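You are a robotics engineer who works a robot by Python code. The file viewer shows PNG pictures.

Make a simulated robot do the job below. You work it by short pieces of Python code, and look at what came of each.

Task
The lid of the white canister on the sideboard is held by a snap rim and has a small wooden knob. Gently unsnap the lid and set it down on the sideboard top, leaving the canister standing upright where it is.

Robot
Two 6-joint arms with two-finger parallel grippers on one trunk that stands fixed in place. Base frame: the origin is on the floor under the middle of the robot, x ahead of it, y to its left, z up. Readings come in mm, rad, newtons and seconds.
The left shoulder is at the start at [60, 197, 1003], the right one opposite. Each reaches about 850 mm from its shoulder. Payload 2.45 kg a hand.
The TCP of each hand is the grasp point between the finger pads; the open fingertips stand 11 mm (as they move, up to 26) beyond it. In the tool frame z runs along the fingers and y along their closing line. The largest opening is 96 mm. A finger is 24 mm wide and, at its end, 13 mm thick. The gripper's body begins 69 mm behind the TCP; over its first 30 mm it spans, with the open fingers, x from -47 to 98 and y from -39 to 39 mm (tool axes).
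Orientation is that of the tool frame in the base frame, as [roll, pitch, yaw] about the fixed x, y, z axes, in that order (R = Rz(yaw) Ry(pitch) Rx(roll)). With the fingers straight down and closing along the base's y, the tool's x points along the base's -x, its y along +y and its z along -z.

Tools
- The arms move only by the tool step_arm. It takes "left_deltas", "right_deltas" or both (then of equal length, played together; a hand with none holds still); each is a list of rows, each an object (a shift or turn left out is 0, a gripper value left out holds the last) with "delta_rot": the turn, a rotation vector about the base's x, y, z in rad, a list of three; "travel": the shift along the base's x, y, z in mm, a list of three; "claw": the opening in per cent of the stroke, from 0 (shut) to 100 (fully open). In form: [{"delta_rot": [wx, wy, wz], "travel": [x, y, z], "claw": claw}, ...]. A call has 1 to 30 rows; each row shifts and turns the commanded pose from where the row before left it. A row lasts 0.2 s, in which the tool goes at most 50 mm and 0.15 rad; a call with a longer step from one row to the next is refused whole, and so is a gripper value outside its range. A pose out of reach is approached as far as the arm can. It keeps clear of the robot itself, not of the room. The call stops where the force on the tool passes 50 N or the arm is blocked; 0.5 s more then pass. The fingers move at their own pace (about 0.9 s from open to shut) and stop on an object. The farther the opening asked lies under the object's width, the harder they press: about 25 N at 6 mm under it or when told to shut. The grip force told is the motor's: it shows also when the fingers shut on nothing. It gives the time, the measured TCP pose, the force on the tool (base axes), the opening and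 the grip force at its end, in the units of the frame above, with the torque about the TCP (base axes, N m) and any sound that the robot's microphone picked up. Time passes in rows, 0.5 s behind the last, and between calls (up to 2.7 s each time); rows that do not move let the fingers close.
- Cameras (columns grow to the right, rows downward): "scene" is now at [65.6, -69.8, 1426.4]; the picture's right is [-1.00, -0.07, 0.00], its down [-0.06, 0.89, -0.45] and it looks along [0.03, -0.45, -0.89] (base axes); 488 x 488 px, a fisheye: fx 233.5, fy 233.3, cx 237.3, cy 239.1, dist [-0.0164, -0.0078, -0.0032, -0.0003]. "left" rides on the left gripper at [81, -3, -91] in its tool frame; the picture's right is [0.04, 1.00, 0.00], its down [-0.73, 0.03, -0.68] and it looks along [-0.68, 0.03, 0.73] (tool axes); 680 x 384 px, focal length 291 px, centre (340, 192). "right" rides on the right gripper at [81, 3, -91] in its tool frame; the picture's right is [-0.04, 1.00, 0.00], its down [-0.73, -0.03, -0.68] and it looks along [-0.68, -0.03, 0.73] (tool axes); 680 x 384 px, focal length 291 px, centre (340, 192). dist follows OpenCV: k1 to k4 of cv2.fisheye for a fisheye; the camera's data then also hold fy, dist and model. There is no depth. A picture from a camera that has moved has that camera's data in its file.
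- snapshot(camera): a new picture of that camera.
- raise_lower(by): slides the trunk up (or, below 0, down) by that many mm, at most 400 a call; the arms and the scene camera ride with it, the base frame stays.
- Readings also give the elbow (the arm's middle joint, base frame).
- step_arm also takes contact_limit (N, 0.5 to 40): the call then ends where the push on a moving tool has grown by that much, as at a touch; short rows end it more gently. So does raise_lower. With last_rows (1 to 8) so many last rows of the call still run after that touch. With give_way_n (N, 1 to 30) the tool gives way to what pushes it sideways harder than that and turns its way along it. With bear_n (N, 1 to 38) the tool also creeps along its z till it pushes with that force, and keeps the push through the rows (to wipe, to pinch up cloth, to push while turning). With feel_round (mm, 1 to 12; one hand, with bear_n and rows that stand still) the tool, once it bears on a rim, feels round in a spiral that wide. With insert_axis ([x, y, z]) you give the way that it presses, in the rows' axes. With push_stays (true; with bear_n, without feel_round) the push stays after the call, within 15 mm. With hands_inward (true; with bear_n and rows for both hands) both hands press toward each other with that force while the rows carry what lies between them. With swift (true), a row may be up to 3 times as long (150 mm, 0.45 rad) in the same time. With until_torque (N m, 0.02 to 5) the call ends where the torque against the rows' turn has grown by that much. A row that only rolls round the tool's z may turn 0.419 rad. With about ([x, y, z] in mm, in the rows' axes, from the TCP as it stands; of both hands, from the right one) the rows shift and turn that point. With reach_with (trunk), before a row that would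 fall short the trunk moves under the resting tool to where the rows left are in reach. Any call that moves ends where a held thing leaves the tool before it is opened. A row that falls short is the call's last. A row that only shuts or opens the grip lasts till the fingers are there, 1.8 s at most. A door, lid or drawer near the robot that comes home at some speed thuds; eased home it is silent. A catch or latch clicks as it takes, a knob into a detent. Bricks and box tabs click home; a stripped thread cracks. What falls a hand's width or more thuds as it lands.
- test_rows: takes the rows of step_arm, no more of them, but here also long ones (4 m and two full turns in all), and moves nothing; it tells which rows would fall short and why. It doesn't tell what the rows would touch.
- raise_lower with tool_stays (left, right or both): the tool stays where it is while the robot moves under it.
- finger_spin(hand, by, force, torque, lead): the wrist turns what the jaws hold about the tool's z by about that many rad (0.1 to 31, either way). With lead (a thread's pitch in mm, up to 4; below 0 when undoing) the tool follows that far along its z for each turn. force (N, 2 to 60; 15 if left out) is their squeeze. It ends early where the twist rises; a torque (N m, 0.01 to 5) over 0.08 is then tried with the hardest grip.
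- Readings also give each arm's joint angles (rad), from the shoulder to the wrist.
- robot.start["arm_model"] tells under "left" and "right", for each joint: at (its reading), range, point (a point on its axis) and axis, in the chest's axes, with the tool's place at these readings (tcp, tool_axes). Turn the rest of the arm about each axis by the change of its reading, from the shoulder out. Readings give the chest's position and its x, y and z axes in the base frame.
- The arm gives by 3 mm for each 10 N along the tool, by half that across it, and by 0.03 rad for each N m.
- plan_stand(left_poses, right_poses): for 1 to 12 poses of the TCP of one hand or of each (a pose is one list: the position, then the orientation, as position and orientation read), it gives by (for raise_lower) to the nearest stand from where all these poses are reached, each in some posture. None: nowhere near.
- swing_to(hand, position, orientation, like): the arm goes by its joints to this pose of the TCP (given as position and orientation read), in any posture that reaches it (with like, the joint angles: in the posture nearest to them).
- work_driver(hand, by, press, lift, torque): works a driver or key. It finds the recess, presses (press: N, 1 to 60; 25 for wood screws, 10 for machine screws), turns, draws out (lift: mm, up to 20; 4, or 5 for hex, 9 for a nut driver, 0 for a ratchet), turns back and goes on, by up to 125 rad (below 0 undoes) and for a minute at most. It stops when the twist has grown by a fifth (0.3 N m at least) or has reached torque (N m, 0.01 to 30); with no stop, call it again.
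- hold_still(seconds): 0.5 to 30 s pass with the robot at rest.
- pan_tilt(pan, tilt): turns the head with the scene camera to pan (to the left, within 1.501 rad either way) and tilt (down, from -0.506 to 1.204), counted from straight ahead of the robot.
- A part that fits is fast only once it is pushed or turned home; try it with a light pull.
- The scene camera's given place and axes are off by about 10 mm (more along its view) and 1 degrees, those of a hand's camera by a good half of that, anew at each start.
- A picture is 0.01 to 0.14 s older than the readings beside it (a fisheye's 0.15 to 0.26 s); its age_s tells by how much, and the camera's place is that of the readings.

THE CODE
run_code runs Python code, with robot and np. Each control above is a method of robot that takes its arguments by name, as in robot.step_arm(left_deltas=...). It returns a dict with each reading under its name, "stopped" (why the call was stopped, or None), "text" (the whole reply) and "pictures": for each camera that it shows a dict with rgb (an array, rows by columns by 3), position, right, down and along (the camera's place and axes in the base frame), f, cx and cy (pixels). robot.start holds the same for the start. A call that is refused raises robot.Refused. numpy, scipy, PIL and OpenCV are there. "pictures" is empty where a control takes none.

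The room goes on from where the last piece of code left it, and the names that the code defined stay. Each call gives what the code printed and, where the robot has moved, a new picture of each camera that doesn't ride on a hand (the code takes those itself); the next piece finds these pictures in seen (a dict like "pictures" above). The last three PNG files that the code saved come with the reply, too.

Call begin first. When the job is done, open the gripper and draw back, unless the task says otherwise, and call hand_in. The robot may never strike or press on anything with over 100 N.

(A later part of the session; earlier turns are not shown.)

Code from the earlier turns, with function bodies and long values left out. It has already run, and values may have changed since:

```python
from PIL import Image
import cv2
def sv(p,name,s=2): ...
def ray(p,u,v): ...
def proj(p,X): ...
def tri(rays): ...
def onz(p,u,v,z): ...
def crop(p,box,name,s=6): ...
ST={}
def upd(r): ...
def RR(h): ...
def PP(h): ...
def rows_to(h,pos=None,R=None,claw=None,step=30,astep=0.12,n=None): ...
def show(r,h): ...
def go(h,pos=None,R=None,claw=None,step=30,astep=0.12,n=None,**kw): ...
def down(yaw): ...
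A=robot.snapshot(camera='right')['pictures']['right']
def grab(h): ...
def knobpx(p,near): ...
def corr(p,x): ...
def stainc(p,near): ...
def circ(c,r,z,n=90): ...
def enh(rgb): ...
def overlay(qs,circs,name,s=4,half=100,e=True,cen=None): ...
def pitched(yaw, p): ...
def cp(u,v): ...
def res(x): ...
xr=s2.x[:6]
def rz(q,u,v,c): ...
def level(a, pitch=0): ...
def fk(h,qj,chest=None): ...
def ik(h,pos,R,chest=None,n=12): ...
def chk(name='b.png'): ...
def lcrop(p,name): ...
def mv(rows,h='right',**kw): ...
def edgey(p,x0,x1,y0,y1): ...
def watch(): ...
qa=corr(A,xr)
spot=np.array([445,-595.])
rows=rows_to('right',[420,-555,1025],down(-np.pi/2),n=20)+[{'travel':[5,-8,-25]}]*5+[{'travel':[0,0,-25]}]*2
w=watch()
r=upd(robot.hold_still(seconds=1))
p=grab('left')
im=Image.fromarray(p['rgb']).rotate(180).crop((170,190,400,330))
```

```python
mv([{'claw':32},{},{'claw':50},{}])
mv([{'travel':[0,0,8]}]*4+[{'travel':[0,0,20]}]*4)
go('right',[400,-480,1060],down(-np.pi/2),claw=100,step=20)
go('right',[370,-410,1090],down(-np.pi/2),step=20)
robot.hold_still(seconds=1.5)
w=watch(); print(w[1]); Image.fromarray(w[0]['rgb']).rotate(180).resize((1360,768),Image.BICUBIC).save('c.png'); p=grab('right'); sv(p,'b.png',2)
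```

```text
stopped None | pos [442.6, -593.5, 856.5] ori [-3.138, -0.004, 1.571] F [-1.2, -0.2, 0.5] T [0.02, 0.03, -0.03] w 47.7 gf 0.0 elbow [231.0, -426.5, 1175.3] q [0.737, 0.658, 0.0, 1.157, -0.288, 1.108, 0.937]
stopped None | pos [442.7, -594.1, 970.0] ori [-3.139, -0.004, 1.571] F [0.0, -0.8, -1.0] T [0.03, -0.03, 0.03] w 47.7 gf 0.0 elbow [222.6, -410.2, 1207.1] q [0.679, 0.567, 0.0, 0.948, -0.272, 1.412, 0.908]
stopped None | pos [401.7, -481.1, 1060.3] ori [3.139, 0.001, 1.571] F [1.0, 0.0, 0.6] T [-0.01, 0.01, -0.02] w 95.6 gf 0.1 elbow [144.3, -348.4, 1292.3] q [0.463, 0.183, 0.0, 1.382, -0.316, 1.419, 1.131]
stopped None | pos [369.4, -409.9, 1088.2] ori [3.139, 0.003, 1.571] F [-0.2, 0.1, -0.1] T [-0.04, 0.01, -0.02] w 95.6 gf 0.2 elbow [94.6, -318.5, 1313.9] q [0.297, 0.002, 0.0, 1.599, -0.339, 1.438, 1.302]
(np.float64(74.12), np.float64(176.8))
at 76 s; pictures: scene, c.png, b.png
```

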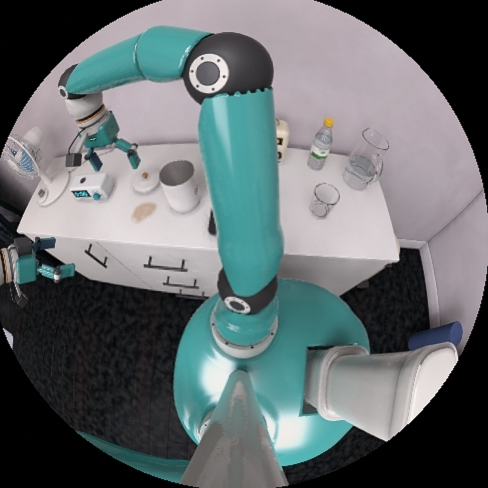

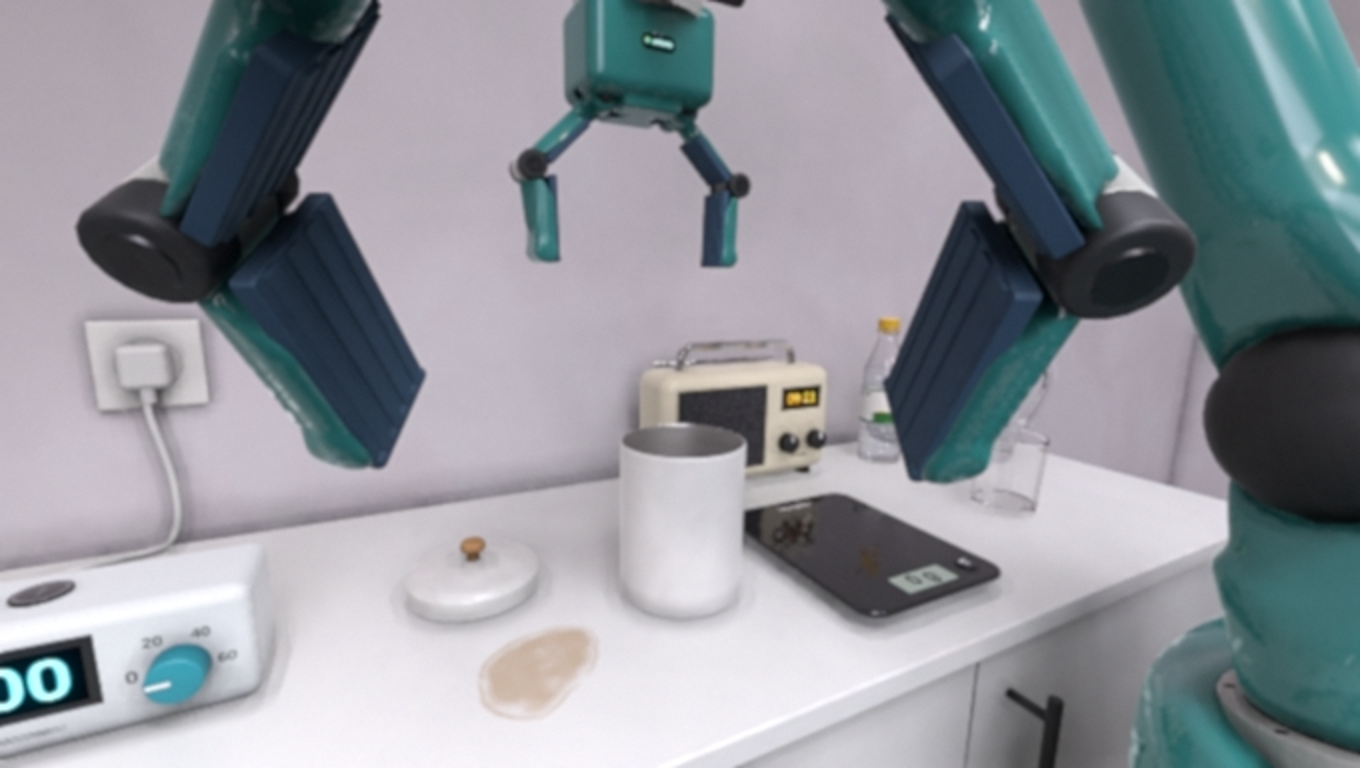

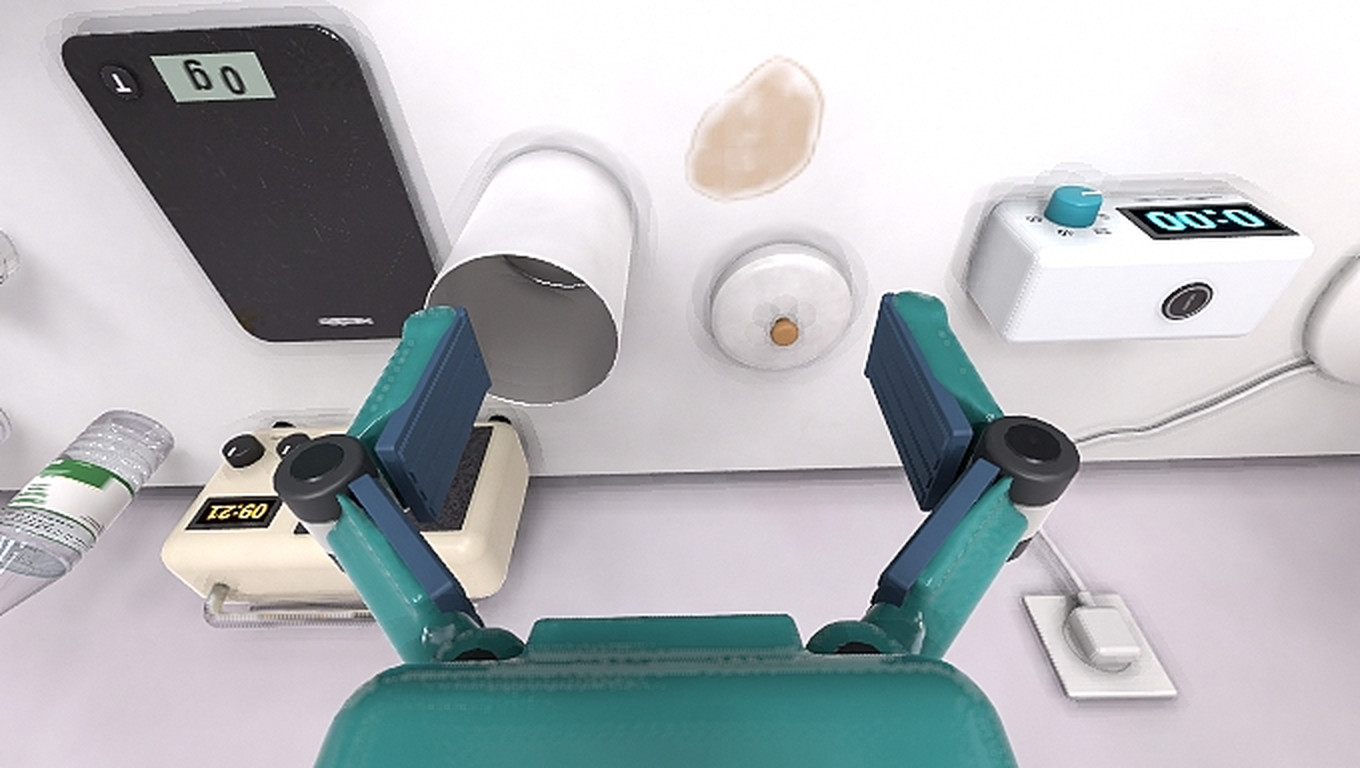

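Request:
hand_in()

```text
Handed in.
```

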